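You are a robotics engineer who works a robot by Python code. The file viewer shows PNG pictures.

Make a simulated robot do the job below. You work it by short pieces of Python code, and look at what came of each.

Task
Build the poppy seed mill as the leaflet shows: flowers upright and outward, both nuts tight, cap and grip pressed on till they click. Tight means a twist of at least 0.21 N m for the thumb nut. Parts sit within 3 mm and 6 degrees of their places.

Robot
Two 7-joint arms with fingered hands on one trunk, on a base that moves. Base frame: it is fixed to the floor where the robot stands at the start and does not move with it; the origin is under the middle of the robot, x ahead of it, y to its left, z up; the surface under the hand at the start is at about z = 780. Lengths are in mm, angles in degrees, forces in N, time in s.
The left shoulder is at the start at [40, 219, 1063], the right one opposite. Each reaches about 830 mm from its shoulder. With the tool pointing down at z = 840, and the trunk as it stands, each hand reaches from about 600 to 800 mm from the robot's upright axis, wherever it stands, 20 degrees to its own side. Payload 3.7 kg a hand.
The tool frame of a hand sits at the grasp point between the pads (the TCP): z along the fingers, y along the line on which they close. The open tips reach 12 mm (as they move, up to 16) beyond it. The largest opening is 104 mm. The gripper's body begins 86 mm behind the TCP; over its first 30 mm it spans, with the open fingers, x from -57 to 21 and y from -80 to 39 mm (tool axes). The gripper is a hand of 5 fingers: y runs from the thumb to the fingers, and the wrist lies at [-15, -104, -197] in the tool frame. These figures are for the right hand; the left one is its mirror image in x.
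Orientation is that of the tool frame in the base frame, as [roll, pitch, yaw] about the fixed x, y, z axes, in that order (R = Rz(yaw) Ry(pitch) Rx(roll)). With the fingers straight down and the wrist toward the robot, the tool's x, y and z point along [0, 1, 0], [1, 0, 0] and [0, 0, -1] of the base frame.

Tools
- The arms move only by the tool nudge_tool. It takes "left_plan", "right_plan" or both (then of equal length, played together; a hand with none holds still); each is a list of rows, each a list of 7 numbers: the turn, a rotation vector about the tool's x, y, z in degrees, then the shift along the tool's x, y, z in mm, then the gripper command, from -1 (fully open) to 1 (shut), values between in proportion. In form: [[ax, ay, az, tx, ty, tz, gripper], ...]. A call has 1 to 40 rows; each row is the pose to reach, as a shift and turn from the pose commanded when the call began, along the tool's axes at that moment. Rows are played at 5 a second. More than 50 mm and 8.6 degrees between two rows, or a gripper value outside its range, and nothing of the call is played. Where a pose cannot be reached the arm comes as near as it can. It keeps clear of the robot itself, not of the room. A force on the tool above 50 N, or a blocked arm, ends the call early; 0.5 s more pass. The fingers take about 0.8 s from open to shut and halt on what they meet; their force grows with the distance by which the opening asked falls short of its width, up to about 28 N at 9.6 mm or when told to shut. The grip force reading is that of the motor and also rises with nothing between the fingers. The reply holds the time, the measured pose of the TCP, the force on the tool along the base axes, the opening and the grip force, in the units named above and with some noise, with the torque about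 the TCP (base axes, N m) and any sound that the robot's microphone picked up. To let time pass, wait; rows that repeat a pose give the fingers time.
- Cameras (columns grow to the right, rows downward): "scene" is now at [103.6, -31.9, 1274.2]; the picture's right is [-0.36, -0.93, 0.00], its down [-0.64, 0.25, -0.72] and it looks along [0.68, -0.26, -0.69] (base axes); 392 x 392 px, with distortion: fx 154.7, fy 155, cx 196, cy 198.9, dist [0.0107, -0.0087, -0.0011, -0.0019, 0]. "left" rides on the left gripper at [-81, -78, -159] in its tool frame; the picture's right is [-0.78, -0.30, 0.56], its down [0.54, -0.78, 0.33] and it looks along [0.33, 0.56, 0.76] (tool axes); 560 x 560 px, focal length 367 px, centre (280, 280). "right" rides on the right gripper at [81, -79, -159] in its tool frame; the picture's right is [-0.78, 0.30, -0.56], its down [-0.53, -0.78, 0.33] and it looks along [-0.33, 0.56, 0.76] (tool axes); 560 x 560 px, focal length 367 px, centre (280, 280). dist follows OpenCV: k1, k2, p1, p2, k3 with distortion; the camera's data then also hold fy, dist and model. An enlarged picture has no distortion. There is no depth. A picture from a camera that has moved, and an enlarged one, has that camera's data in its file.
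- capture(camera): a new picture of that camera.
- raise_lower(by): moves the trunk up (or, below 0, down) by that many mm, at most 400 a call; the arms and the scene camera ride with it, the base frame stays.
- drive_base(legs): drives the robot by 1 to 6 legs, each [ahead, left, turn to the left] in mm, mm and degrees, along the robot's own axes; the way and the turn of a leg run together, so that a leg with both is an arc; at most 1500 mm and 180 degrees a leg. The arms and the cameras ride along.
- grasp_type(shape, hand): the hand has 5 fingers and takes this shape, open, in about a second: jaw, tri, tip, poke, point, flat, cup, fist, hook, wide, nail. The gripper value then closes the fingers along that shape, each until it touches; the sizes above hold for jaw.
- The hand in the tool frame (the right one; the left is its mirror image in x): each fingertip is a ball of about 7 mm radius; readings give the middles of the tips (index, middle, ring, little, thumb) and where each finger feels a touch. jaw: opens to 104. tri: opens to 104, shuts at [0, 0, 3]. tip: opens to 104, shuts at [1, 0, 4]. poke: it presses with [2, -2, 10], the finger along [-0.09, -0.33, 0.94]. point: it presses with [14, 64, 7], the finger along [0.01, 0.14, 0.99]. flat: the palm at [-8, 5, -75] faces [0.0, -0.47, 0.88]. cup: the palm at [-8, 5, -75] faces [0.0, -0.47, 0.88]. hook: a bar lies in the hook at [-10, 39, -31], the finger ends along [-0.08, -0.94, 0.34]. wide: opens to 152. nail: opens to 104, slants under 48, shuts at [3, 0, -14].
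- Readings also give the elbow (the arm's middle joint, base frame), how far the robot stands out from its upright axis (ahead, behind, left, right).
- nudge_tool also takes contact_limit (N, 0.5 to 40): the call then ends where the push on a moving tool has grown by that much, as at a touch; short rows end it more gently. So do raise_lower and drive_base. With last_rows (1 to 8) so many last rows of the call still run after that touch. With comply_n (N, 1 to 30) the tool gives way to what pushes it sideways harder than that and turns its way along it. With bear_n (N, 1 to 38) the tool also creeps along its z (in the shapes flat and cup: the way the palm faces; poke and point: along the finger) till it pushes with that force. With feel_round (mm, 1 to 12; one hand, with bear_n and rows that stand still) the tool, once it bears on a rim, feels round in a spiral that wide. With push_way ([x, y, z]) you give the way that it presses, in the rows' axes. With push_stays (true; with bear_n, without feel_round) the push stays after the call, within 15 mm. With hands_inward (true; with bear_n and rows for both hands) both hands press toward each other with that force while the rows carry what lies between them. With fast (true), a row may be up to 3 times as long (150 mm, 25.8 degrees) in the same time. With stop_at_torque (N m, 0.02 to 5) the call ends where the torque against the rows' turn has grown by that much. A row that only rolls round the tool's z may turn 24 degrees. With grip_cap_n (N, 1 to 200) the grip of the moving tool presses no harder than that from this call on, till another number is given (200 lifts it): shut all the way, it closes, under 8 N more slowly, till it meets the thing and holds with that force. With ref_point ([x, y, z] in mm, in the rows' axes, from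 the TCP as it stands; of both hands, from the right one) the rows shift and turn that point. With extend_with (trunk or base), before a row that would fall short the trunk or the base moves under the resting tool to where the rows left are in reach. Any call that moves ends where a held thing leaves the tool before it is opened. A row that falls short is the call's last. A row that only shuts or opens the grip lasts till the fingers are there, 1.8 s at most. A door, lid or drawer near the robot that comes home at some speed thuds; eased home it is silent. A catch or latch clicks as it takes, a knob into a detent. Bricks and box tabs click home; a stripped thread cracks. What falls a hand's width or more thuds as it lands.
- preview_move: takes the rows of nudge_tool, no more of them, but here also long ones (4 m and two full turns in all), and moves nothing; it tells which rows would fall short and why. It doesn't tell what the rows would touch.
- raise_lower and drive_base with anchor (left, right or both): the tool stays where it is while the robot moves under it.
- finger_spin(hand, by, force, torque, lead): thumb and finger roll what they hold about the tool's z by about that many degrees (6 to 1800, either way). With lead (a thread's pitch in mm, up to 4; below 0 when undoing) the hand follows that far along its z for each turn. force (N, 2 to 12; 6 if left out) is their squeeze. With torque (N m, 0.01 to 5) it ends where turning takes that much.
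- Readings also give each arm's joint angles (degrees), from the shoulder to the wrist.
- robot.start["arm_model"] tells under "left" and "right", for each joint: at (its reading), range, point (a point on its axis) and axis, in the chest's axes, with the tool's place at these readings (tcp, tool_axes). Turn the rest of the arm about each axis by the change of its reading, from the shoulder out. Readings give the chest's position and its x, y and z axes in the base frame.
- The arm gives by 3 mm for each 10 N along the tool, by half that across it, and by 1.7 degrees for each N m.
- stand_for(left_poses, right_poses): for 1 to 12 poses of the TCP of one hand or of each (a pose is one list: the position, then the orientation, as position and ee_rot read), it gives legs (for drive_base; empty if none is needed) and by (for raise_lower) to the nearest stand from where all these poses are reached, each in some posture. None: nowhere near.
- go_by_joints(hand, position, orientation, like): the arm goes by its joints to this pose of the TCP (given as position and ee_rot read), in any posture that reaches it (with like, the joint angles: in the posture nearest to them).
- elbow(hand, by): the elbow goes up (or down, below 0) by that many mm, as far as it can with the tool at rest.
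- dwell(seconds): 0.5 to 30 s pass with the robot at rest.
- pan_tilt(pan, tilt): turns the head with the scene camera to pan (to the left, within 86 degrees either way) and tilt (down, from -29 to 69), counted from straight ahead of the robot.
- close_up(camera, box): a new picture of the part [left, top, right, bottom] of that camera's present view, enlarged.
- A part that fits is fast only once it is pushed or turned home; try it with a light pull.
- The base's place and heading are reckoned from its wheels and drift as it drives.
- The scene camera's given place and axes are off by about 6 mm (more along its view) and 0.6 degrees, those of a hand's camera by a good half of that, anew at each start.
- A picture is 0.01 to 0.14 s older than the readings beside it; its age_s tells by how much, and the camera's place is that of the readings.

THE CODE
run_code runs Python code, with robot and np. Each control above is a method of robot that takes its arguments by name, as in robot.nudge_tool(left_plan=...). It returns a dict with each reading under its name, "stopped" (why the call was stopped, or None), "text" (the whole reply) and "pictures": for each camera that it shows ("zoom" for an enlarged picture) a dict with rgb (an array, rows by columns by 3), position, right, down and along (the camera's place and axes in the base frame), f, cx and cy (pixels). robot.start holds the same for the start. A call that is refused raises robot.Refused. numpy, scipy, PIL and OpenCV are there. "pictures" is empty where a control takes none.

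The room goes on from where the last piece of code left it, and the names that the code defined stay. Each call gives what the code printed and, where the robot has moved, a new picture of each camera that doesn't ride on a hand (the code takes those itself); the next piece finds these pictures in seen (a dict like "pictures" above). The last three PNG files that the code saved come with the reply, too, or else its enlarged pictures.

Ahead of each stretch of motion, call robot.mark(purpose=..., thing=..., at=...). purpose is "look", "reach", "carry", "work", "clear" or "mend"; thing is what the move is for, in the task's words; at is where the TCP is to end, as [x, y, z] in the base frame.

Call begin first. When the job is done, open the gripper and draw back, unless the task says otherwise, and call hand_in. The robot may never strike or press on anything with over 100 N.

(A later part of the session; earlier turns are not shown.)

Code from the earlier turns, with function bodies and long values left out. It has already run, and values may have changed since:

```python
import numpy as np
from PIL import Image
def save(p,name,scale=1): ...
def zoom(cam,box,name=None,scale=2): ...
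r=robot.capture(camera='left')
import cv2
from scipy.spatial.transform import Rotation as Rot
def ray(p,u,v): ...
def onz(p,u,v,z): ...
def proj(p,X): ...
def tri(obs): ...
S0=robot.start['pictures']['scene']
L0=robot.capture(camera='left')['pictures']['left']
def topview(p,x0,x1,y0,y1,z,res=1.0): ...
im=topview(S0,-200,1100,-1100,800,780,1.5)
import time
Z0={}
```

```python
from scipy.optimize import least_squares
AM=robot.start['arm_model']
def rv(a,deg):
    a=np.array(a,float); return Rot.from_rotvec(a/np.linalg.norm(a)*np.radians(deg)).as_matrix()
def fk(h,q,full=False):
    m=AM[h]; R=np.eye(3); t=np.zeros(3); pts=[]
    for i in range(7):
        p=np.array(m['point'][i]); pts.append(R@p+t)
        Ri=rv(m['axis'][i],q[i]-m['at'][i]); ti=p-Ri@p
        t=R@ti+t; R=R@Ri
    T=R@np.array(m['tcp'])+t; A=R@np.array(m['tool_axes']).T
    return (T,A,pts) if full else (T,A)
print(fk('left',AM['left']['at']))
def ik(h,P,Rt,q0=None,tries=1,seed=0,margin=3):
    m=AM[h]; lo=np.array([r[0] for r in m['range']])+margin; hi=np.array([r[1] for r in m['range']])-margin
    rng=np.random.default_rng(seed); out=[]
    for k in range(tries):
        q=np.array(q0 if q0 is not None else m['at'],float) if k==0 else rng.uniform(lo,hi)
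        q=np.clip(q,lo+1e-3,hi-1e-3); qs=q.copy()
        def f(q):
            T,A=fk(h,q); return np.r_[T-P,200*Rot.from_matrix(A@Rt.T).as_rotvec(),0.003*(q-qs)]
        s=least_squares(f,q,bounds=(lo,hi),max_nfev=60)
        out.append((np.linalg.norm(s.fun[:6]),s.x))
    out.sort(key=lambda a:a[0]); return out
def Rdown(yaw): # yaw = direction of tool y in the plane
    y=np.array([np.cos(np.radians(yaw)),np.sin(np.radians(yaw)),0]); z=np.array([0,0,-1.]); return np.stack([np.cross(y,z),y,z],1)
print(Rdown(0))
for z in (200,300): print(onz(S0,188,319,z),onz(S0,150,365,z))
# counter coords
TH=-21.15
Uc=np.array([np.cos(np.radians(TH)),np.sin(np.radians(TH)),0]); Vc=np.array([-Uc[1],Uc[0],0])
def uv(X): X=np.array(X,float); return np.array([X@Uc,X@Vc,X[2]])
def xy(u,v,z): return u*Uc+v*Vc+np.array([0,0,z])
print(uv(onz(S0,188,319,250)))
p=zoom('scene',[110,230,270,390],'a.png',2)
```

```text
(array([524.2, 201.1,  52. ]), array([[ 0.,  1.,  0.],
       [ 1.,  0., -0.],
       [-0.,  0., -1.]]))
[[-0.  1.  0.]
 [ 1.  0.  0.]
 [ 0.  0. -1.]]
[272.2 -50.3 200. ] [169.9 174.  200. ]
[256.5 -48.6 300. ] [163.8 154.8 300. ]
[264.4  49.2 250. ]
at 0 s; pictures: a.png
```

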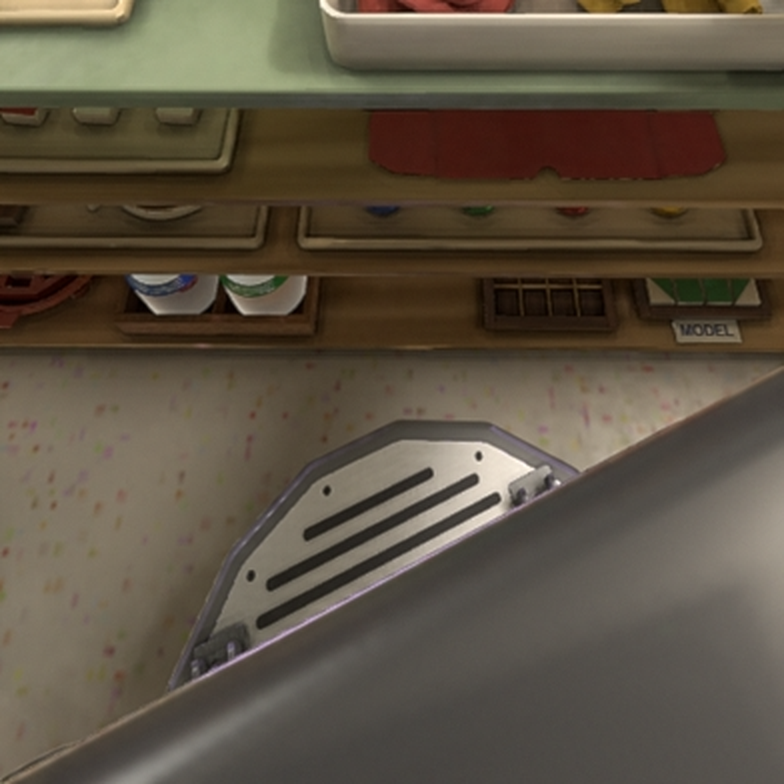

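```python
t0=time.time()
def fkfast(h,Q):
    m=AM[h]; n=len(Q); R=np.tile(np.eye(3),(n,1,1)); t=np.zeros((n,3)); ax=[];pts=[]
    for i in range(7):
        p=np.array(m['point'][i]); a=np.array(m['axis'][i]); a=a/np.linalg.norm(a)
        pts.append(R@p+t); ax.append(R@a)
        Ri=Rot.from_rotvec(np.radians(Q[:,i]-m['at'][i])[:,None]*a).as_matrix(); ti=p-Ri@p
        t=np.einsum('nij,nj->ni',R,ti)+t; R=R@Ri
    return R@np.array(m['tcp'])+t, R@np.array(m['tool_axes']).T, np.stack(pts,1), np.stack(ax,1)
def ikb(h,P,Rt,Q,iters=80,margin=3):
    m=AM[h]; lo=np.array([r[0] for r in m['range']])+margin; hi=np.array([r[1] for r in m['range']])-margin
    Q=np.clip(np.array(Q,float),lo,hi)
    for k in range(iters):
        T,A,pts,ax=fkfast(h,Q)
        e=np.c_[P-T,250*Rot.from_matrix(Rt@np.transpose(A,(0,2,1))).as_rotvec()]
        J=np.concatenate([np.cross(ax,T[:,None]-pts),250*ax],2).transpose(0,2,1)
        for _ in range(2):
            dq=np.einsum('nji,nj->ni',J,np.linalg.solve(J@J.transpose(0,2,1)+100*np.eye(6),e[...,None])[...,0])
            blk=((Q<=lo+1e-6)&(dq<0))|((Q>=hi-1e-6)&(dq>0))
            J=J*(~blk)[:,None,:]
        dq=np.degrees(dq); s=np.minimum(1,15/np.maximum(np.abs(dq).max(1),1e-9))
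        Q=np.clip(Q+dq*s[:,None],lo,hi)
    T,A,pts,ax=fkfast(h,Q)
    e=np.c_[P-T,250*Rot.from_matrix(Rt@np.transpose(A,(0,2,1))).as_rotvec()]
    return Q,np.linalg.norm(e,axis=1),pts
xs=np.arange(850,299,-50); ys=np.arange(600,-301,-100)
for h in ('left','right'):
  for zr in (-270,-150):
    print(h,zr,'  y:',ys if h=='left' else -ys)
    yaws=[-90,-60,-30,0,30,60,90]
    G=[(x,y,w) for x in xs for y in ys for w in yaws]
    sg=1 if h=='left' else -1
    P=np.array([[x,sg*y,zr] for x,y,w in G],float); Rt=np.array([Rdown(sg*w) for x,y,w in G])
    Q,e,_=ikb(h,P,Rt,np.tile(AM[h]['at'],(len(G),1)))
    ok=(e<1).reshape(len(xs),len(ys),len(yaws))
    for i,x in enumerate(xs): print(x,' '.join(''.join('#' if o else '.' for o in ok[i,j]) for j in range(len(ys))))
print(time.time()-t0)
```

```text
left -270   y: [ 600  500  400  300  200  100    0 -100 -200 -300]
850 ....... ....... ....... ....... ....... ....... ....... ....... ....... .......
800 ....... ....... ....... ....... ....... ....... ....... ....... ....... .......
750 ....... ....... ....... ....... ...#... ....... ....... ....... ....... .......
700 ....... ....... ...###. ..####. ..####. ..###.. ..##... ....... ....... .......
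650 ....... ...###. ..##### .###### .#####. .#####. .####.. ..##... ....... .......
600 ...###. ..##### .###### ####### ####### ####### ######. .####.. ....... .......
550 ...#### .###### ####### ####### ####### ####### ####### #####.. .##.... .......
500 ..##### .###### ####### ####### ####### ####### ####### #####.. ####... .......
450 .###### ####### ####### ####### ####### ####### ####### ######. ####... .......
400 .###### ####### ####### ####### ######. ######. ####### ######. ####... .......
350 ####### ####### ####### ###..## ###..#. ######. ######. ######. ####... ##.....
300 ####### ####### ####..# ###.... ##..... #...... #####.. #####.. ###.... #......
left -150   y: [ 600  500  400  300  200  100    0 -100 -200 -300]
850 ....... ....... ....... ....... ....... ....... ....... ....... ....... .......
800 ....... ....... ....... ....... ....... ....... ....... ....... ....... .......
750 ....... ....... ....... ....... ...#... ....... ....... ....... ....... .......
700 ....... ....... ...###. ..####. ..####. ..###.. ..##... ....... ....... .......
650 ....... ...###. ..##### .###### .###### .#####. .####.. ..##... ....... .......
600 ...###. ..##### .###### ####### ####### ####### ######. .####.. ....... .......
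550 ...#### .###### ####### ####### ####### ####### ####### #####.. .##.... .......
500 ..##### .###### ####### ####### ####### ####### ####### #####.. ####... .......
450 .###### ####### ####### ####### ####### ####### ####### ######. ####... .......
400 .###### ####### ####### ####### ####### ####### ####### ######. ####... .......
350 ####### ####### ####### ###..## ##...## ##..### ####### ######. ####... #......
300 ####### ######. ####... ##....# #.....# #....## ####### ######. ###.... #......
right -270   y: [-600 -500 -400 -300 -200 -100    0  100  200  300]
850 ....... ....... ....... ....... ....... ....... ....... ....... ....... .......
800 ....... ....... ....... ....... ....... ....... ....... ....... ....... .......
750 ....... ....... ....... ....... ....... ....... ....... ....... ....... .......
700 ....... ....... ....##. ...###. ...###. ...##.. ...#... ....... ....... .......
650 ....... ....##. ...#### ...#### ...###. ..####. ..###.. ..##... ....... .......
600 ....##. ....### ...#### ...#### ..##### ..##### ..####. ..###.. ....... .......
550 ....### ....### ...#### ...#### ..##### ..##### ..##### ..###.. ..#.... .......
500 ....### ...#### ...#### ...#### ..##### ..##### ..##### .####.. .###... .......
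450 ..#.### .###### ...#### ..##### ..##### ..##### .###### .#####. .###... .......
400 ..#.### ####### .###### ..##### ..##### .###### .###### .#####. .###... .......
350 .##.### ####### ####### ..#..## ..#..## .###### .###### .#####. .###... .#.....
300 ####### ####### ####..# .##...# ......# .....## ####### #####.. ###.... .......
right -150   y: [-600 -500 -400 -300 -200 -100    0  100  200  300]
850 ....... ....... ....... ....... ....... ....... ....... ....... ....... .......
800 ....... ....... ....... ....... ....... ....... ....... ....... ....... .......
750 ....... ....... ....... ....... ...#... ....... ....... ....... ....... .......
700 ....... ....... ....##. ...###. ...###. ...##.. ...#... ....... ....... .......
650 ....... ....##. ...#### ...#### ...#### ..####. ..###.. ..##... ....... .......
600 ....##. ....### ...#### ...#### ...#### ..##### ..####. ..###.. ....... .......
550 ....### ....### ...#### ...#### ..##### ..##### ..##### ..###.. ..#.... .......
500 ....### ....### ...#### ...#### ..##### ..##### ..##### .####.. .###... .......
450 ..#.### ....### ...#### ...#### ..##### ..##### .###### .#####. .###... .......
400 .##.### .##.### ...#### ...#### ..##### .###### .###### .#####. .###... .......
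350 .##.### ..#.### ...#### ..#..## .....## .#..### .###### .#####. .###... .#.....
300 ..#.### ..#.### ...#... ......# ......# .....## .#.#### ######. ###.... .......
7.187671899795532
at 0 s; pictures: none, as the robot has not moved
```

```python
Z0['s1']=zoom('scene',[50,145,115,210],'a.png',3)
Z0['s2']=zoom('scene',[100,145,165,210],'b.png',3)
print(Z0['l1']['rgb'].shape)
for P in ([845,420,870],[845,540,870],[845,680,870]):
    X=xy(*P)
    r=robot.stand_for(left_poses=[list(X)+[180,0,90+TH]])
    print(P,r['text'] if isinstance(r,dict) else r)
    r=robot.stand_for(right_poses=[list(X)+[180,0,90+TH]])
    print(P,r['text'] if isinstance(r,dict) else r)
```

```text
(560, 560, 3)
[845, 420, 870] legs: [[150.0, 150.0, 0.0], [0.0, 0.0, -60.0]]
by: 0.0
[845, 420, 870] legs: [[150.0, 150.0, 0.0], [0.0, 0.0, 60.0]]
by: 0.0
[845, 540, 870] legs: [[225.0, 375.0, 0.0], [0.0, 0.0, -60.0]]
by: 0.0
[845, 540, 870] legs: [[300.0, 525.0, 0.0], [0.0, 0.0, 15.0]]
by: 0.0
[845, 680, 870] legs: [[300.0, 525.0, 0.0], [0.0, 0.0, -60.0]]
by: 0.0
[845, 680, 870] legs: [[300.0, 525.0, 0.0], [0.0, 0.0, 30.0]]
by: 0.0
at 0 s; pictures: scene, a.png, b.png
```

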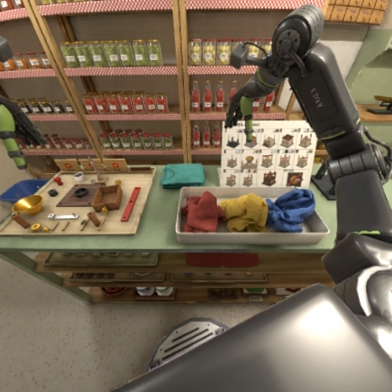

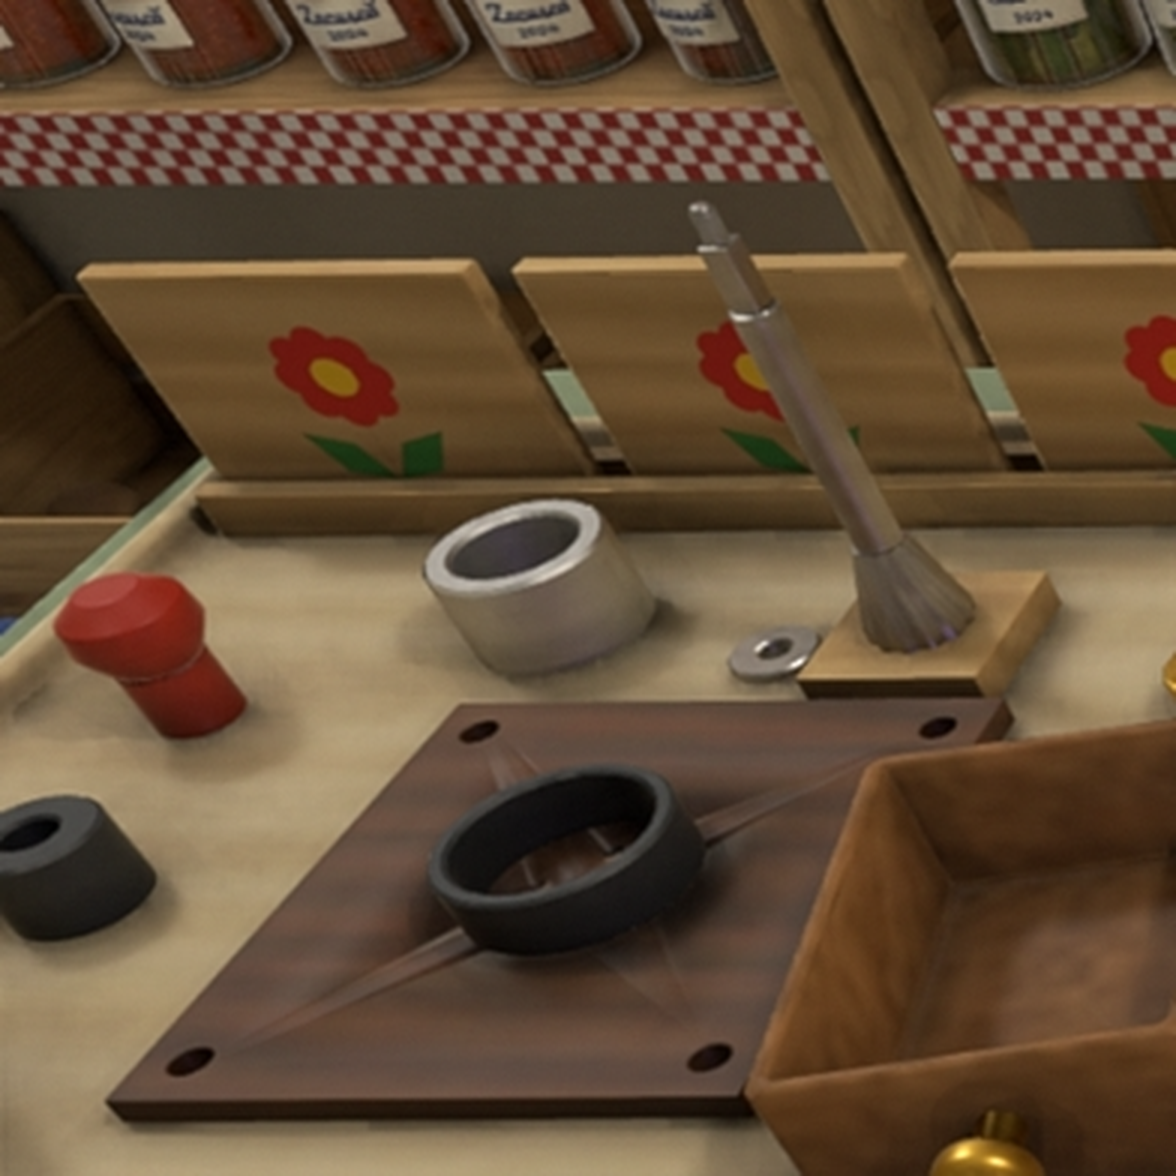

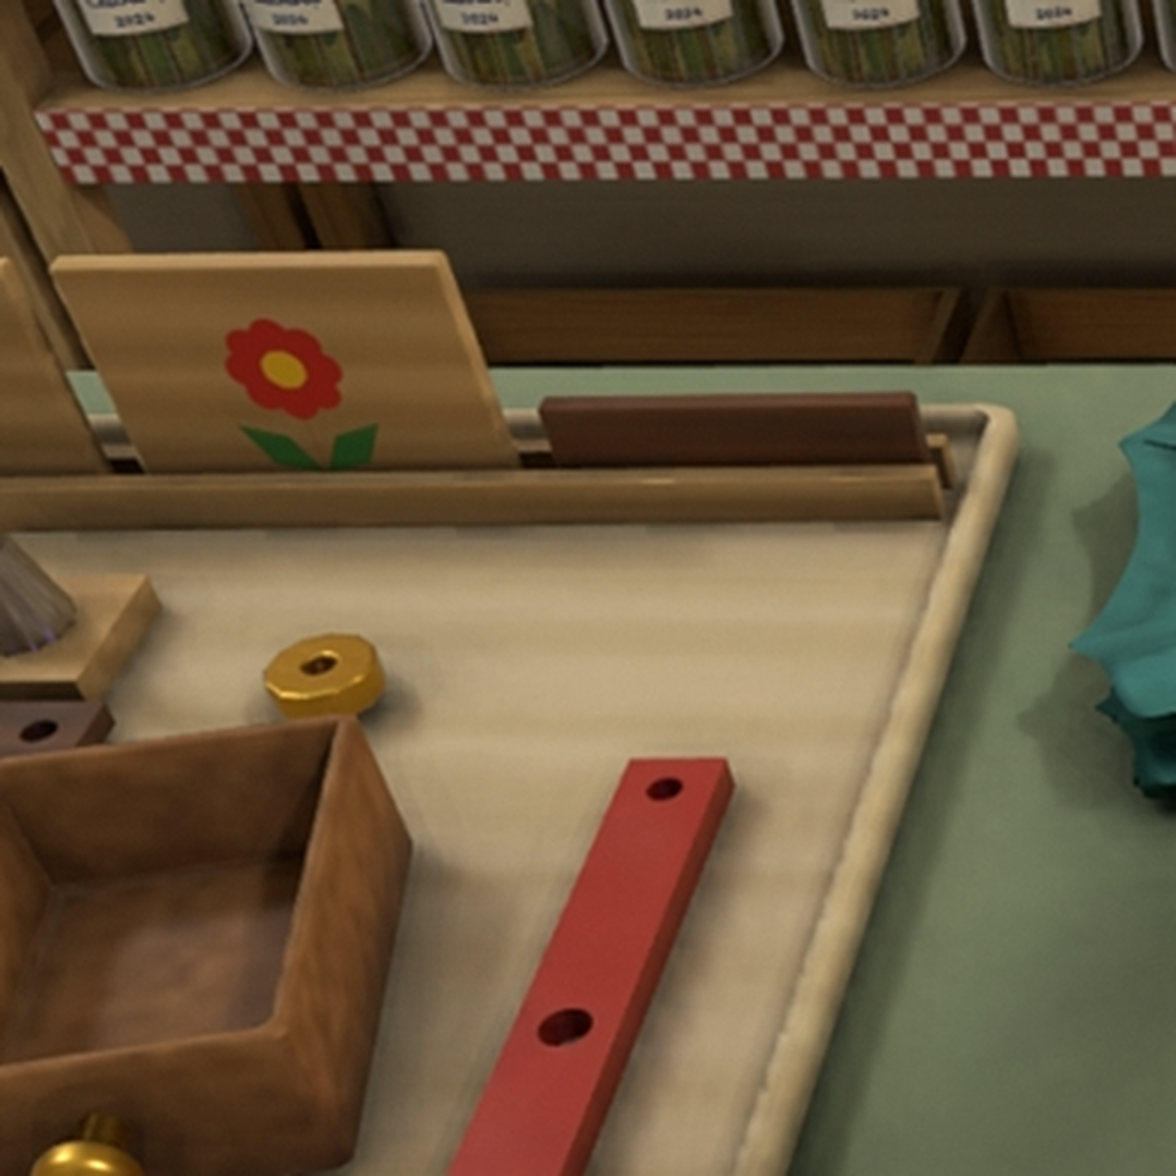

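```python
def T2(name,*obs):
    X,res=tri([(p,u/s,v/s) for p,u,v,s in obs]); print(name,uv(X),res); return X
l1,l2,l3,s1,s2=[Z0[k] for k in ('l1','l2','l3','s1','s2')]
print({k:v for k,v in s1.items() if k!='rgb'})
T2('P1 top front left',(l1,98,530,2),(s1,78,279,3))
T2('P1 top front right',(l1,400,387,2),(s1,464,275,3))
T2('P2 top front left',(l1,443,365,2),(s1,514,274,3))
T2('P2 top front right',(l1,806,192,2),(s1,900,268,3))
T2('P3 top front left',(l1,862,163,2),(s1,951,268,3))
T2('P3 top front right',(l3,267,372,2),(s2,440,265,3))
T2('dark top front left',(l3,411,487,2),(s2,541,410,3))
T2('dark top front right',(l3,953,246,2),(s2,914,404,3))
T2('shaft top',(l1,700,275,2),(s1,699,207,3))
T2('burr top c',(l1,573,650,2),(s1,514,546,3))
T2('washer c',(l1,849,664,2),(s1,773,648,3))
T2('plate hole BL',(l1,646,863,2),(s1,479,731,3))
T2('plate hole BR',(l1,1092,718,2),(s1,939,727,3))
T2('plate hole FL',(l2,221,139,2),(s1,189,1061,3))
T2('plate hole FR',(l2,706,36,2),(s1,710,1056,3))
T2('plate ring c',(l1,829,1005,2),(s1,554,838,3))
T2('nut c',(l3,323,948,2),(s2,319,665,3))
T2('bar hole',(l3,902,986,2),(s2,664,788,3))
```

```text
{'position': array([ 103.6,  -31.9, 1274.2]), 'right': array([-0.4, -0.9,  0. ]), 'down': array([-0.6,  0.2, -0.7]), 'along': array([ 0.7, -0.3, -0.7]), 'f': 938.4, 'cx': 879.3, 'cy': 324.3, 'age_s': 0.02}
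P1 top front left [828.4 753.2 860. ] [6.7, 6.7]
P1 top front right [831.8 643.5 858.2] [6.5, 6.5]
P2 top front left [832.7 629.4 858. ] [6.4, 6.4]
P2 top front right [834.3 517.6 857.9] [6.5, 6.5]
P3 top front left [834.5 502.2 858. ] [6.0, 6.0]
P3 top front right [832.2 387.7 860.2] [6.6, 6.6]
dark top front left [831.  372.2 812.6] [6.6, 6.6]
dark top front right [831.5 259.6 813.8] [6.8, 6.8]
shaft top [755.9 506.3 920.5] [5.7, 5.7]
burr top c [768.2 620.6 808.4] [6.9, 6.9]
washer c [752.3 550.3 783.5] [7.2, 7.2]
plate hole BL [709.5 609.4 788.2] [7.4, 7.4]
plate hole BR [709.8 481.8 788.3] [7.2, 7.2]
plate hole FL [578.9 604.9 792.5] [7.6, 7.6]
plate hole FR [579.3 478.9 792.5] [7.7, 7.7]
plate ring c [643.2 543.5 806.7] [7.4, 7.4]
nut c [731.  409.4 793.9] [6.6, 6.6]
bar hole [678.8 298.9 792.3] [7.1, 7.1]
at 0 s; pictures: none, as the robot has not moved
```

```python
S=dict(robot.start); LOG=[]
def upd(r,show=False):
    global S
    S.update({k:v for k,v in r.items() if k!='pictures'}); LOG.append({k:v for k,v in r.items() if k!='pictures'})
    if show: print(r['text'])
    return r
robot.mark(purpose='look',thing='mill frame',at=[352,-476,1091])
r=upd(robot.drive_base(legs=[[0,0,-21.1]]),True)
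r=upd(robot.pan_tilt(pan=-42,tilt=35))
print({k:v for k,v in r['pictures']['scene'].items() if k!='rgb'} if r['pictures'] else None)
r=robot.capture(camera='right'); R1=r['pictures']['right']; save(R1,'a.png',2)
```

```text
t: 1.7
left_position: [564.6, -9.4, 1112.3]
left_ee_rot: [-179.9, -0.1, 68.3]
left_wrist_force: [-0.5, -0.8, -0.3]
left_wrist_torque: [0.0, -0.04, 0.01]
left_grip_width: 103.7
left_gripper_force: 0.0
left_shape: jaw
left_fingertips: [[-6.7, 58.2, 3.2], [11.1, 59.3, 3.7], [27.5, 60.2, -0.7], [43.2, 57.0, -18.9], [0.8, -59.1, 1.7]]
left_joint angles: [93.5, 33.0, -44.3, 91.3, 60.3, -113.4, 40.7]
left_elbow: [432.5, 238.4, 1094.2]
right_position: [346.2, -478.8, 1091.3]
right_ee_rot: [-179.9, 0.0, 68.2]
right_wrist_force: [-0.5, -0.2, 0.4]
right_wrist_torque: [-0.01, -0.02, -0.03]
right_grip_width: 103.5
right_gripper_force: 0.0
right_shape: jaw
right_fingertips: [[5.9, 58.5, 3.1], [-10.9, 58.7, 4.2], [-28.0, 58.8, 0.1], [-42.9, 56.6, -19.4], [0.0, -58.9, 1.8]]
right_joint angles: [89.8, 53.3, -43.2, 97.3, -110.0, 107.0, -147.9]
right_elbow: [53.0, -519.8, 1076.5]
trunk travel left (down, up): [-300.0, 171.0]
robot x, y, heading: [1.4, -2.5, -21.9]
stands out: [605.0, 398.0, 459.0, 543.0]
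chest position: [2.1, 0.4, 1062.0]
chest axes: [[0.9289, -0.3704, -0.0021], [0.3704, 0.9289, 0.0002], [0.0018, -0.001, 1.0]]
head pan, tilt: [-21.0, 43.5]
None
at 3 s; pictures: scene, a.png
```

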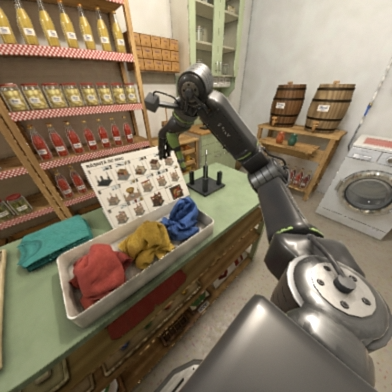

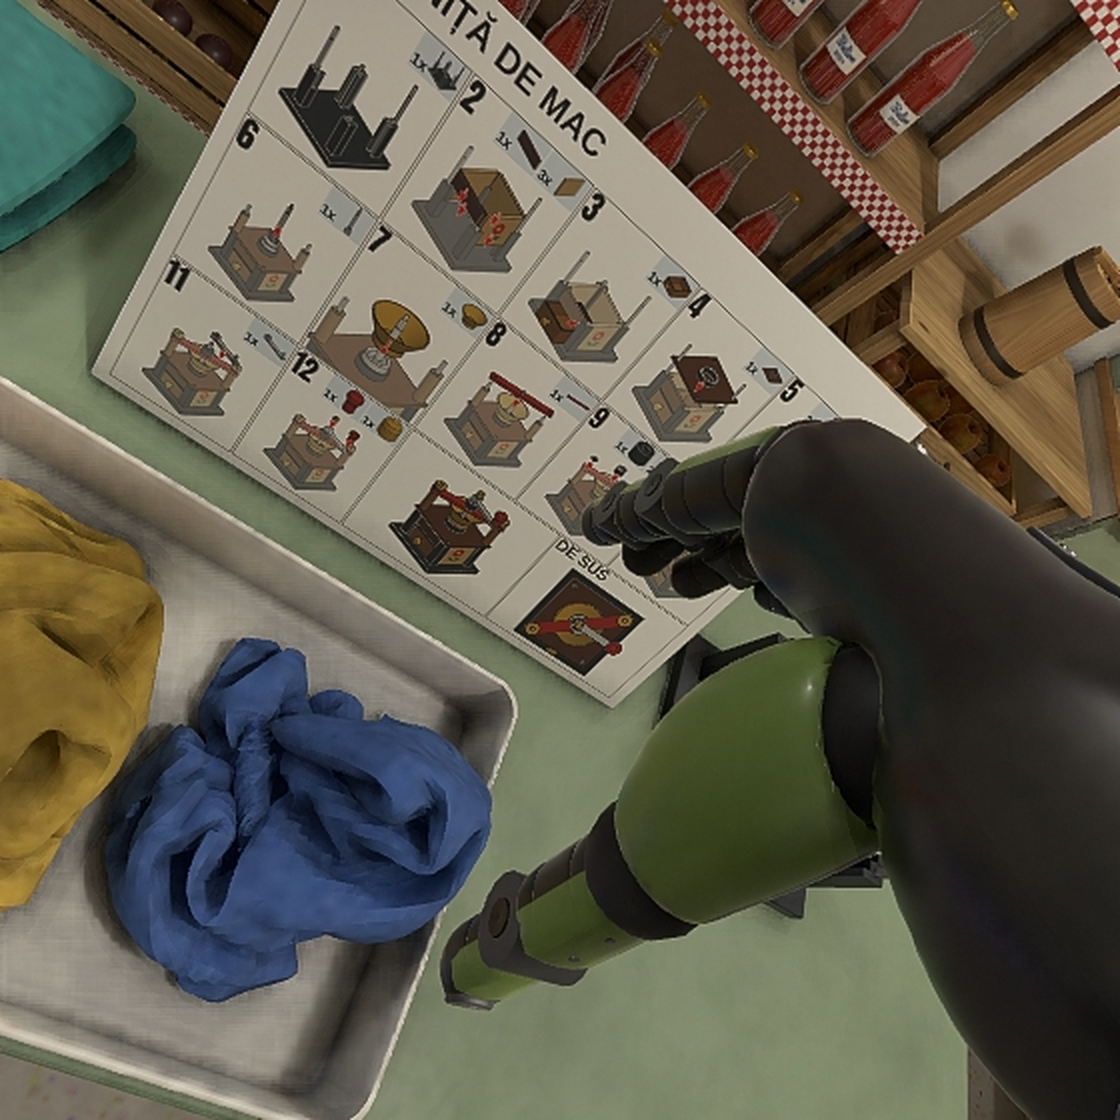

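```python
S1=seen['scene']
Z0['f1']=zoom('scene',[175,140,240,205],'a.png',3)
Z0['lf2']=zoom('right',[190,45,300,155],'b.png',2)
Z0['lf1']=zoom('right',[125,0,235,110],'c.png',2)
```

```text
at 3 s; pictures: a.png, b.png, c.png
```

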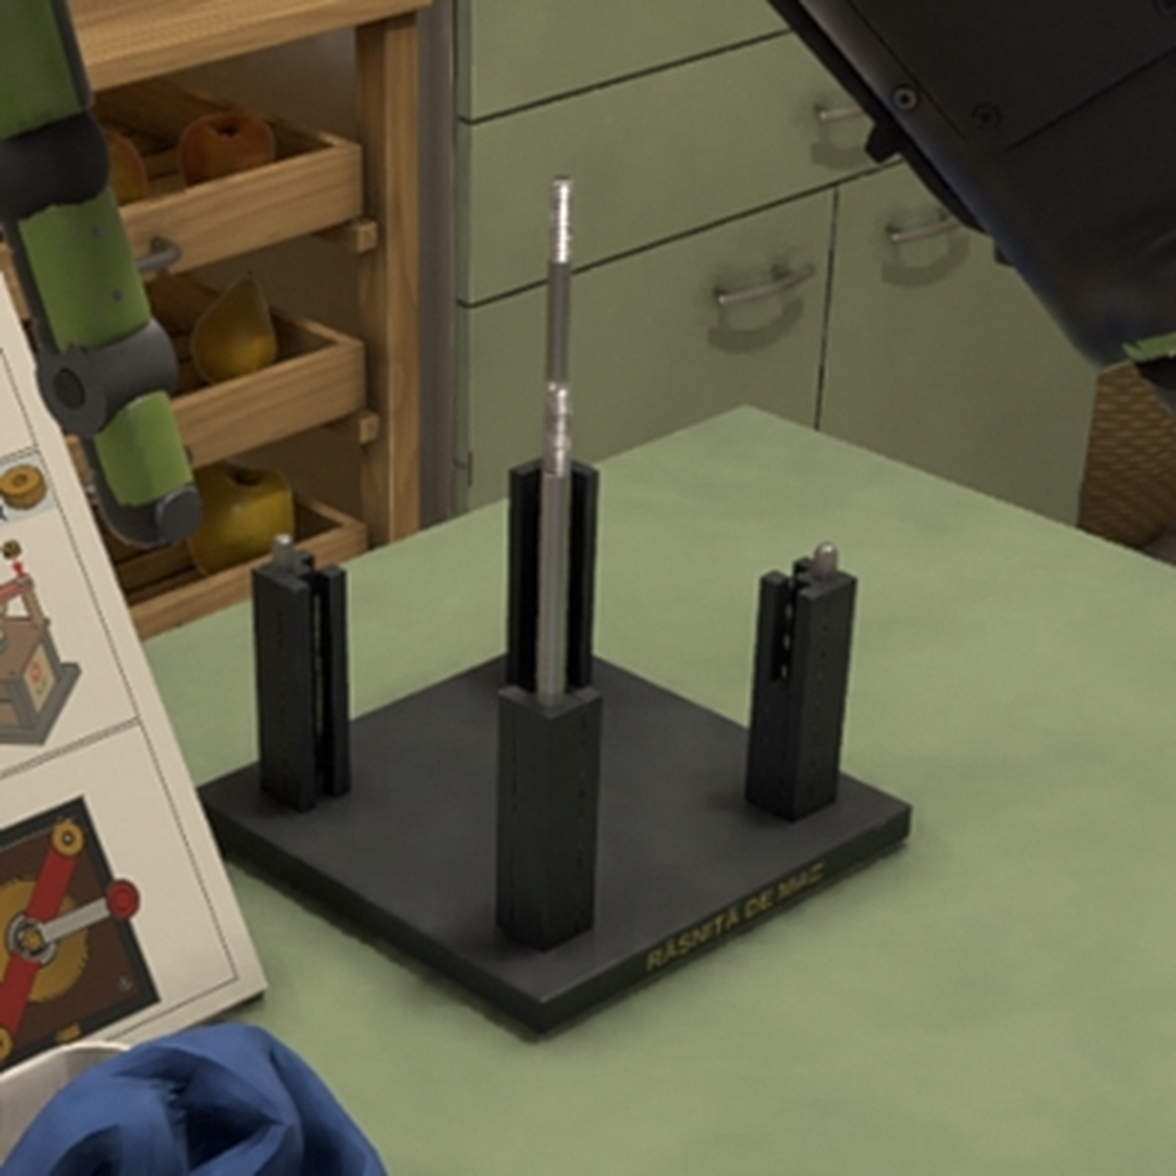

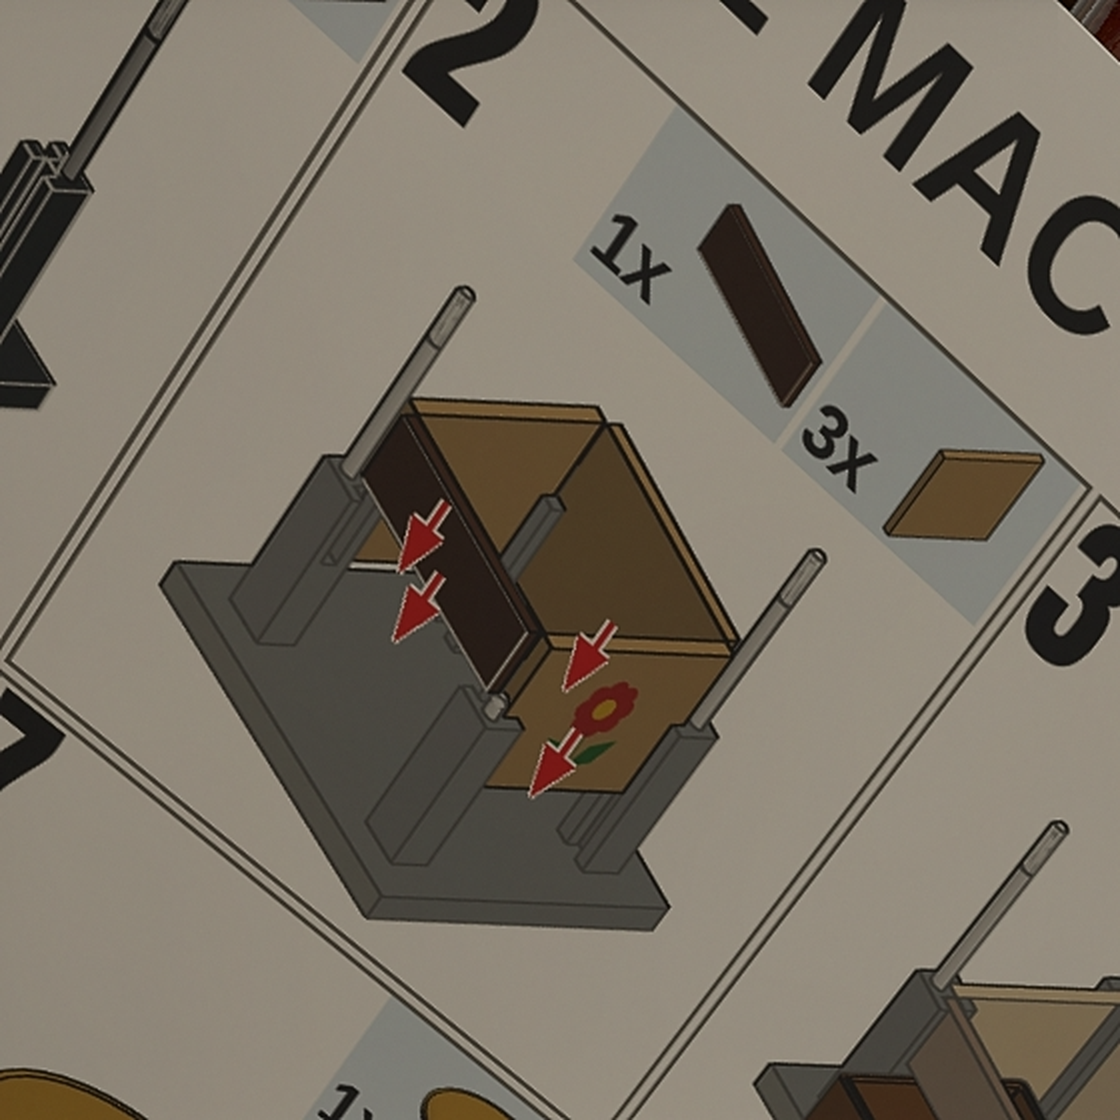

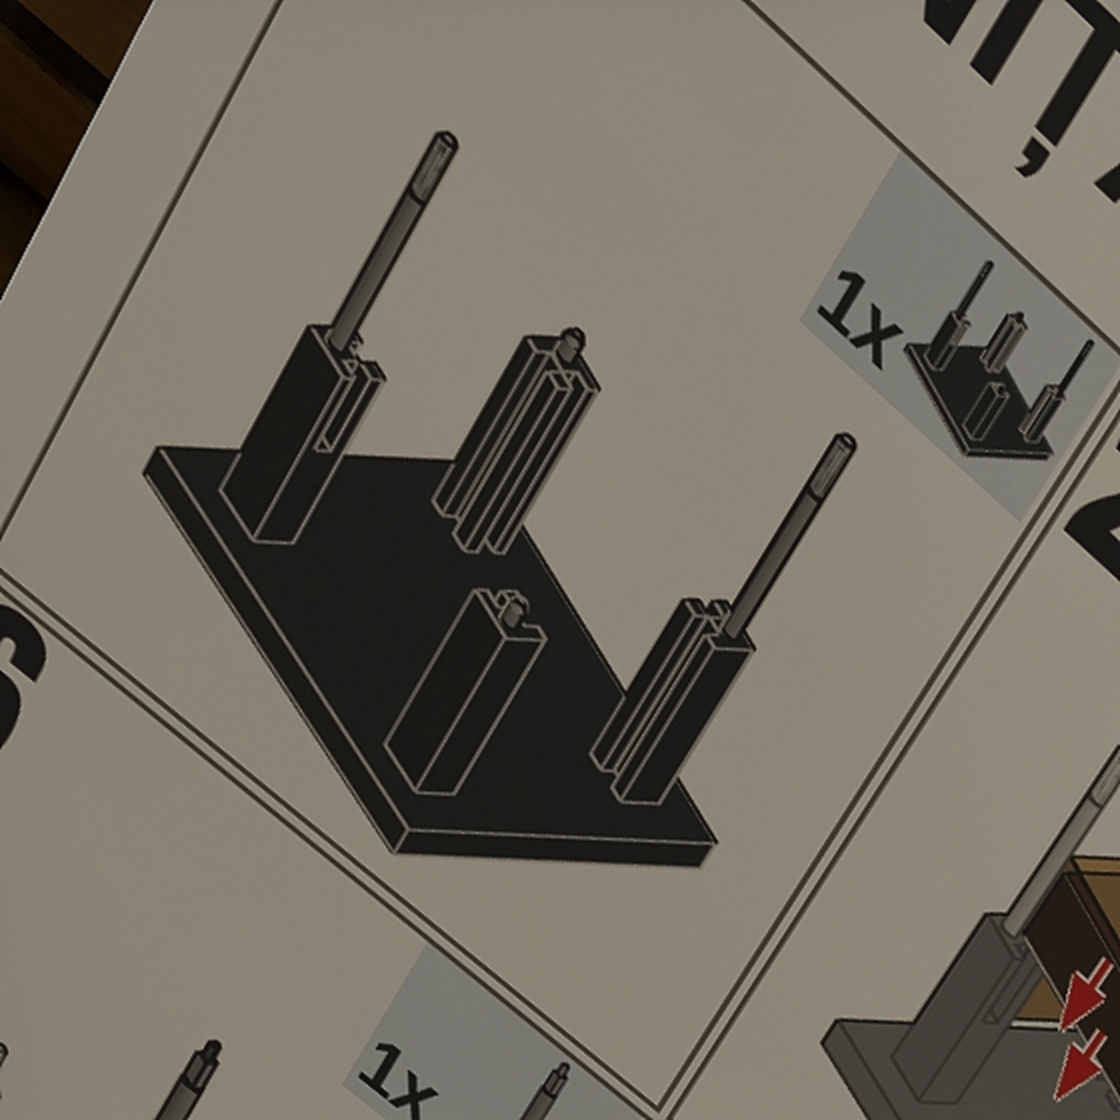

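```python
f1=Z0['f1']
for n,(u,v,z) in dict(cornerBR=(746,406,780),baseFLbot=(541,1038,780),baseFRbot=(909,836,780),baseFLtop=(541,1003,792),baseFRtop=(910,806,792),baseBRtop=(551,634,792),baseBLtop=(198,790,792),leafR=(264,995,780)).items():
    print(n,uv(onz(f1,u/3,v/3,z)))
for z in (0,60,120,200): print('shelf front',z,uv(onz(S0,190,301,z)), 'base nose',uv(onz(S0,197,316,z)), onz(S0,183,319,z))
save(S1,'a.png',3)
Z0['f2']=zoom('scene',[200,160,392,352],'b.png',3)
Z0['f3']=zoom('scene',[90,250,232,392],'c.png',2)
```

```text
cornerBR [  906.1 -1046.1   780. ]
baseFLbot [ 598.9 -599.1  780. ]
baseFRbot [ 599.9 -786.4  780. ]
baseFLtop [ 600.7 -600.4  792. ]
baseFRtop [ 600.9 -786.1  792. ]
baseBRtop [ 782.3 -788.7  792. ]
baseBLtop [ 780.  -606.8  792. ]
leafR [ 677.4 -549.8  780. ]
shelf front 0 [404.   49.6   0. ] base nose [318.5   0.2   0. ] [315.4 -23.1   0. ]
shelf front 60 [390.   47.6  60. ] base nose [308.6   0.5  60. ] [305.4 -23.5  60. ]
shelf front 120 [376.1  45.6 120. ] base nose [298.7   0.9 120. ] [295.4 -23.9 120. ]
shelf front 200 [357.5  43.  200. ] base nose [285.5   1.4 200. ] [282.1 -24.5 200. ]
at 3 s; pictures: a.png, b.png, c.png
```

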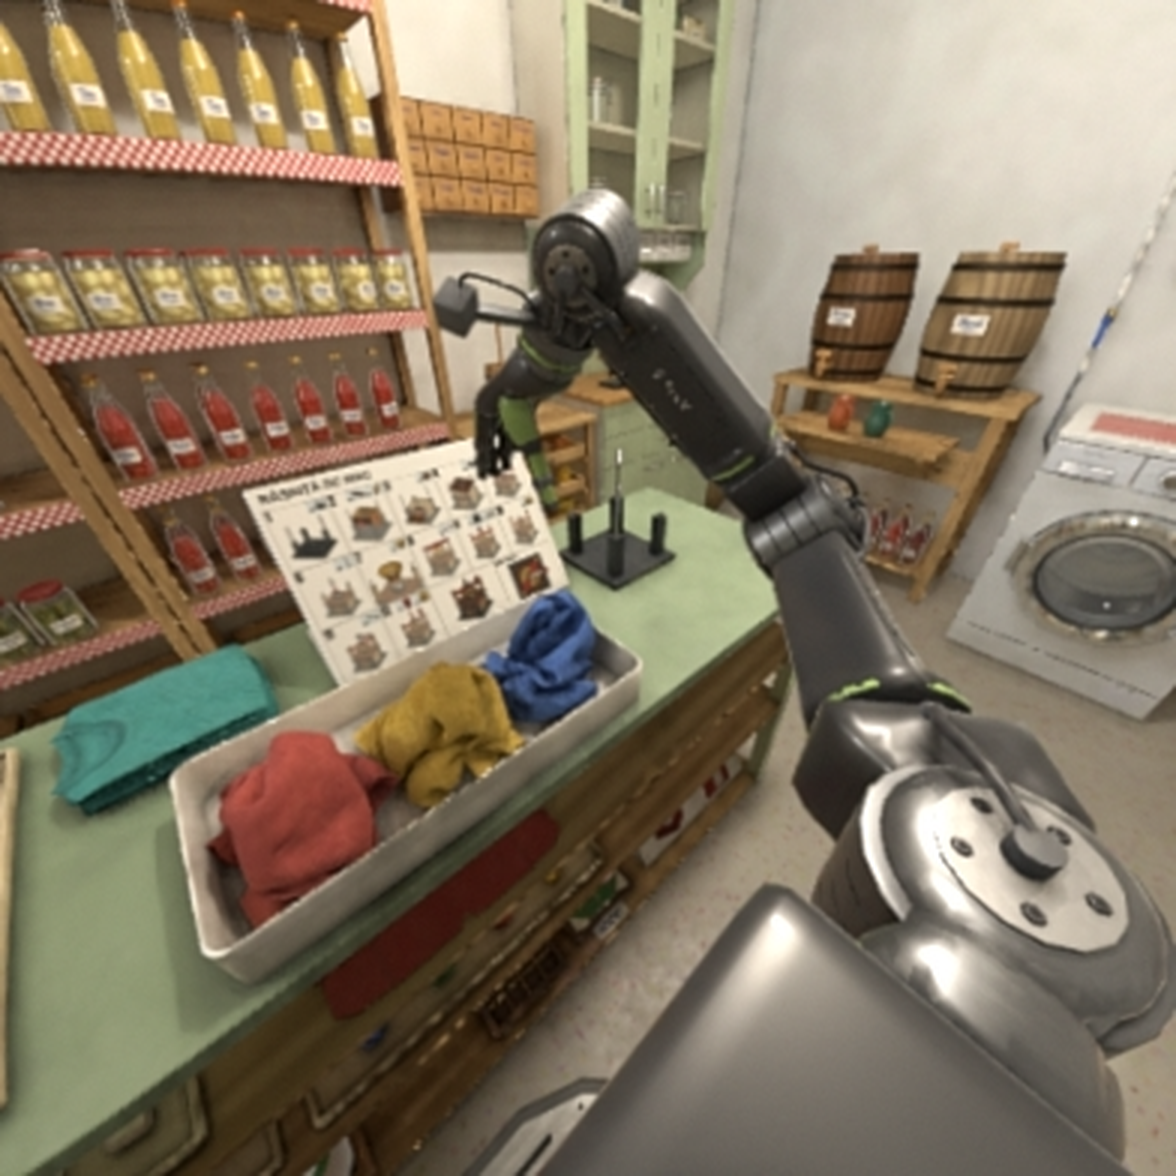

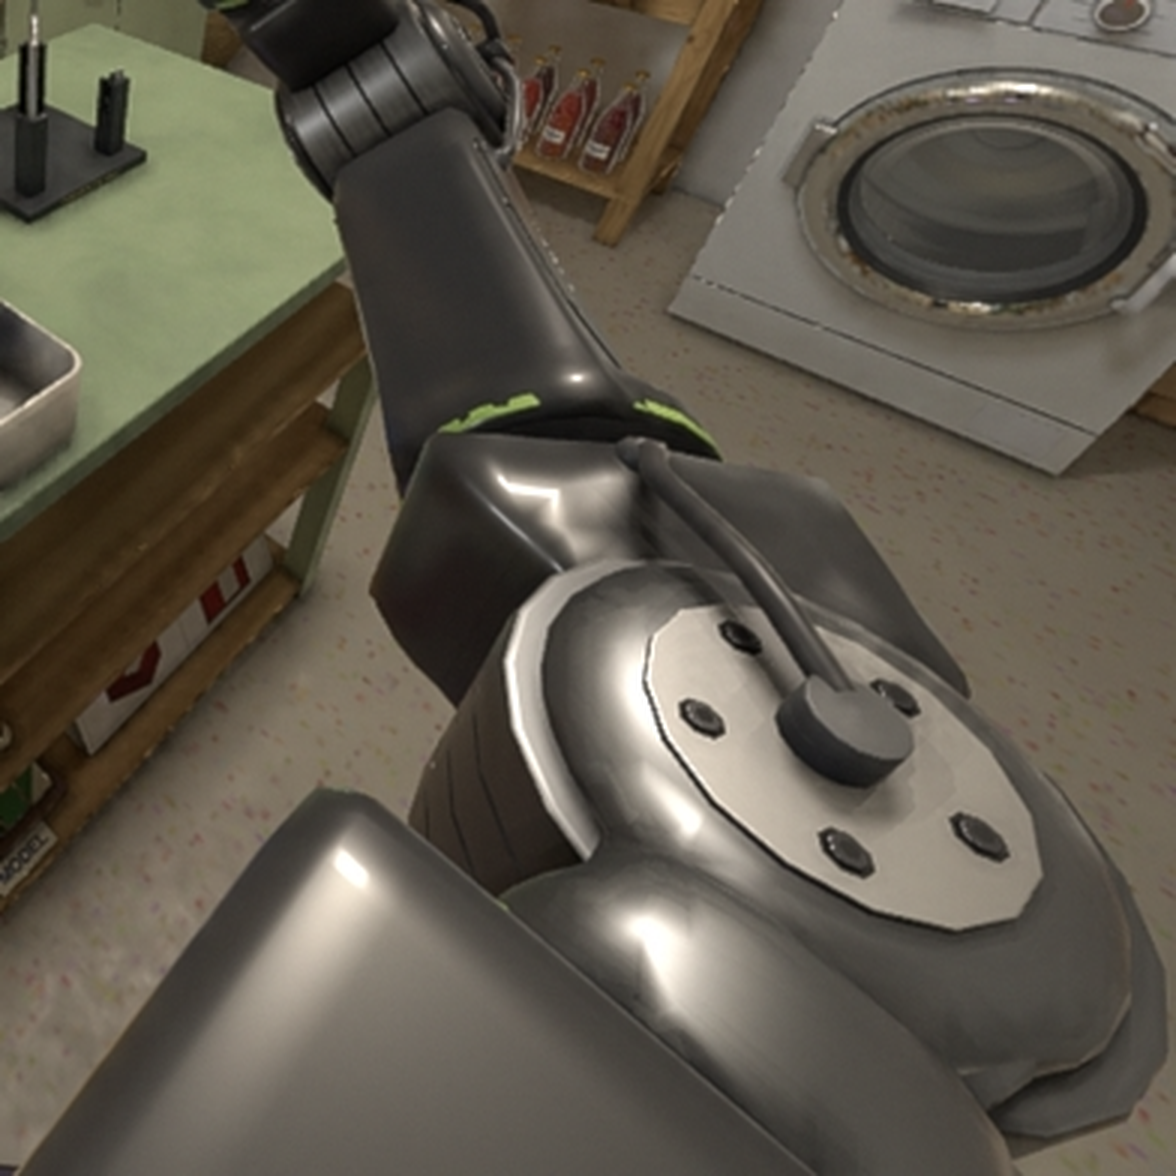

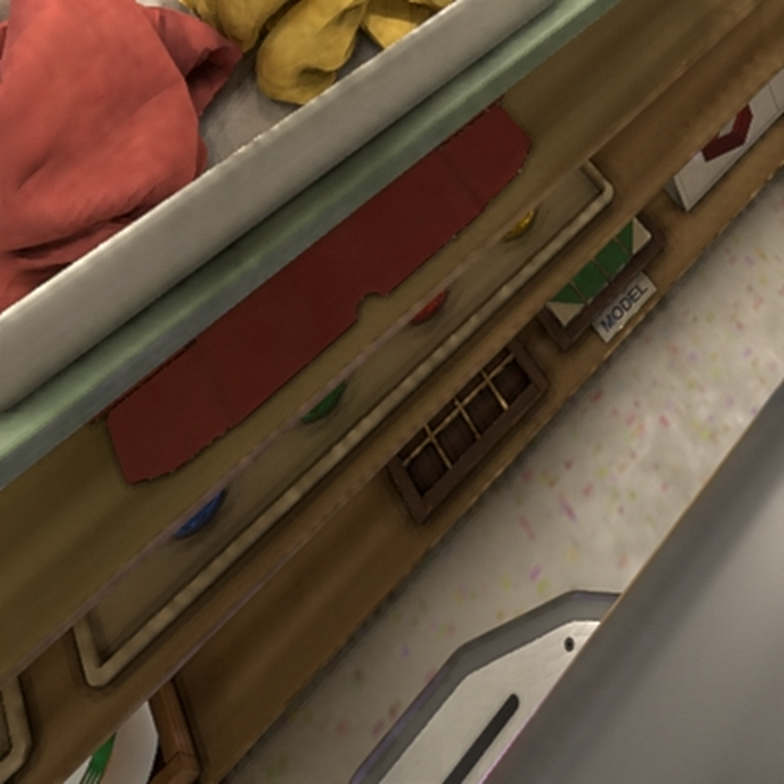

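```python
def Rz(a): return rv([0,0,1],a)
def torobot(p,xyh):
    q=dict(p); R=Rz(-xyh[2]); q['position']=R@(np.array(p['position'])-np.array([xyh[0],xyh[1],0]))
    for k in ('right','down','along'): q[k]=R@np.array(p[k])
    return q
pa=torobot(p,[0.6,-0.3,-0.1]); pb=torobot(Z0['f3'],S['robot x, y, heading'])
print(pa['position'],pb['position'])
print(tri([(pa,479/2,456/2),(pb,570/2,644/2)]))
print(tri([(pa,432/2,470/2),(pb,514/2,700/2)]))
for n,(u,v,z) in dict(wm1=(668,312,0),wm2=(1060,473,0),rack=(605,243,0),leg=(300,597,0)).items(): print(n,uv(onz(Z0['f2'],u/3,v/3,z)))
def eul(R): return Rot.from_matrix(R).as_euler('xyz',degrees=True)
def pose(u,v,z,yaw): return [float(a) for a in list(xy(u,v,z))+list(eul(Rdown(yaw+TH)))]
def standinfo(**kw):
    r=robot.stand_for(**kw); x,y,hd=S['robot x, y, heading']; P=np.array([x,y,0.])
    if r.get('legs') is None: print(r['text']); return
    for a,l,t in r['legs']:
        P=P+Rz(hd)@np.array([a,l,0]); hd+=t
    print(uv(P)[:2],'heading',round(hd-TH,1),'by',r['by'])
standinfo(right_poses=[pose(750,-695,950,180),pose(750,-695,860,180)])
standinfo(left_poses=[pose(750,-695,950,180),pose(750,-695,860,180)])
standinfo(left_poses=[pose(833,573,850,0),pose(833,573,900,0)],right_poses=[pose(833,316,806,0),pose(833,316,850,0)])
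for u in (800,820,840,860,880,900):
    standinfo(left_poses=[pose(u,300,850,0)],right_poses=[pose(u,-140,850,0)])
```

```text
[ 103.1  -31.4 1274.2] [  89.7  -60.7 1287.5]
(array([ 203.5, -146.1,  189.8]), [4.9, 4.9])
(array([200.8, -86.2, 287.1]), [5.1, 5.1])
wm1 [  181.1 -2233.1     0. ]
wm2 [ -439.4 -2242.8     0. ]
rack [  367.9 -2418.8     0. ]
leg [  357.4 -1004.1     0. ]
[1200.1 -167.5] heading -0.8 by 100.0
[1193.3 -692.5] heading -0.8 by 100.0
legs: None
by: None
legs: None
by: None
legs: None
by: None
legs: None
by: None
[1201.1  -92.5] heading -0.8 by 100.0
[1201.1  -92.5] heading -0.8 by 100.0
[1201.1  -92.5] heading -0.8 by 100.0
at 3 s; pictures: scene
```

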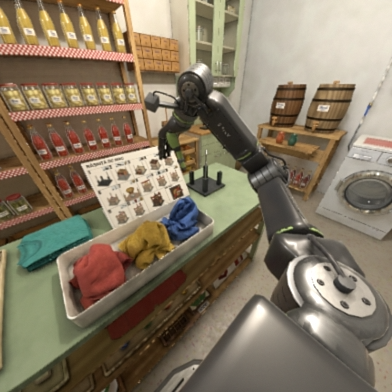

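```python
Z0['lfR']=zoom('right',[380,150,500,270],'a.png',2)
Z0['lfS']=zoom('scene',[140,125,205,190],'b.png',3)
print(uv(onz(R1,93/2,372/2,781)),uv(onz(R1,612/2,708/2,781)))
```

```text
[ 674.4 -107.2  781. ] [ 661.7 -538.   781. ]
at 3 s; pictures: a.png, b.png
```

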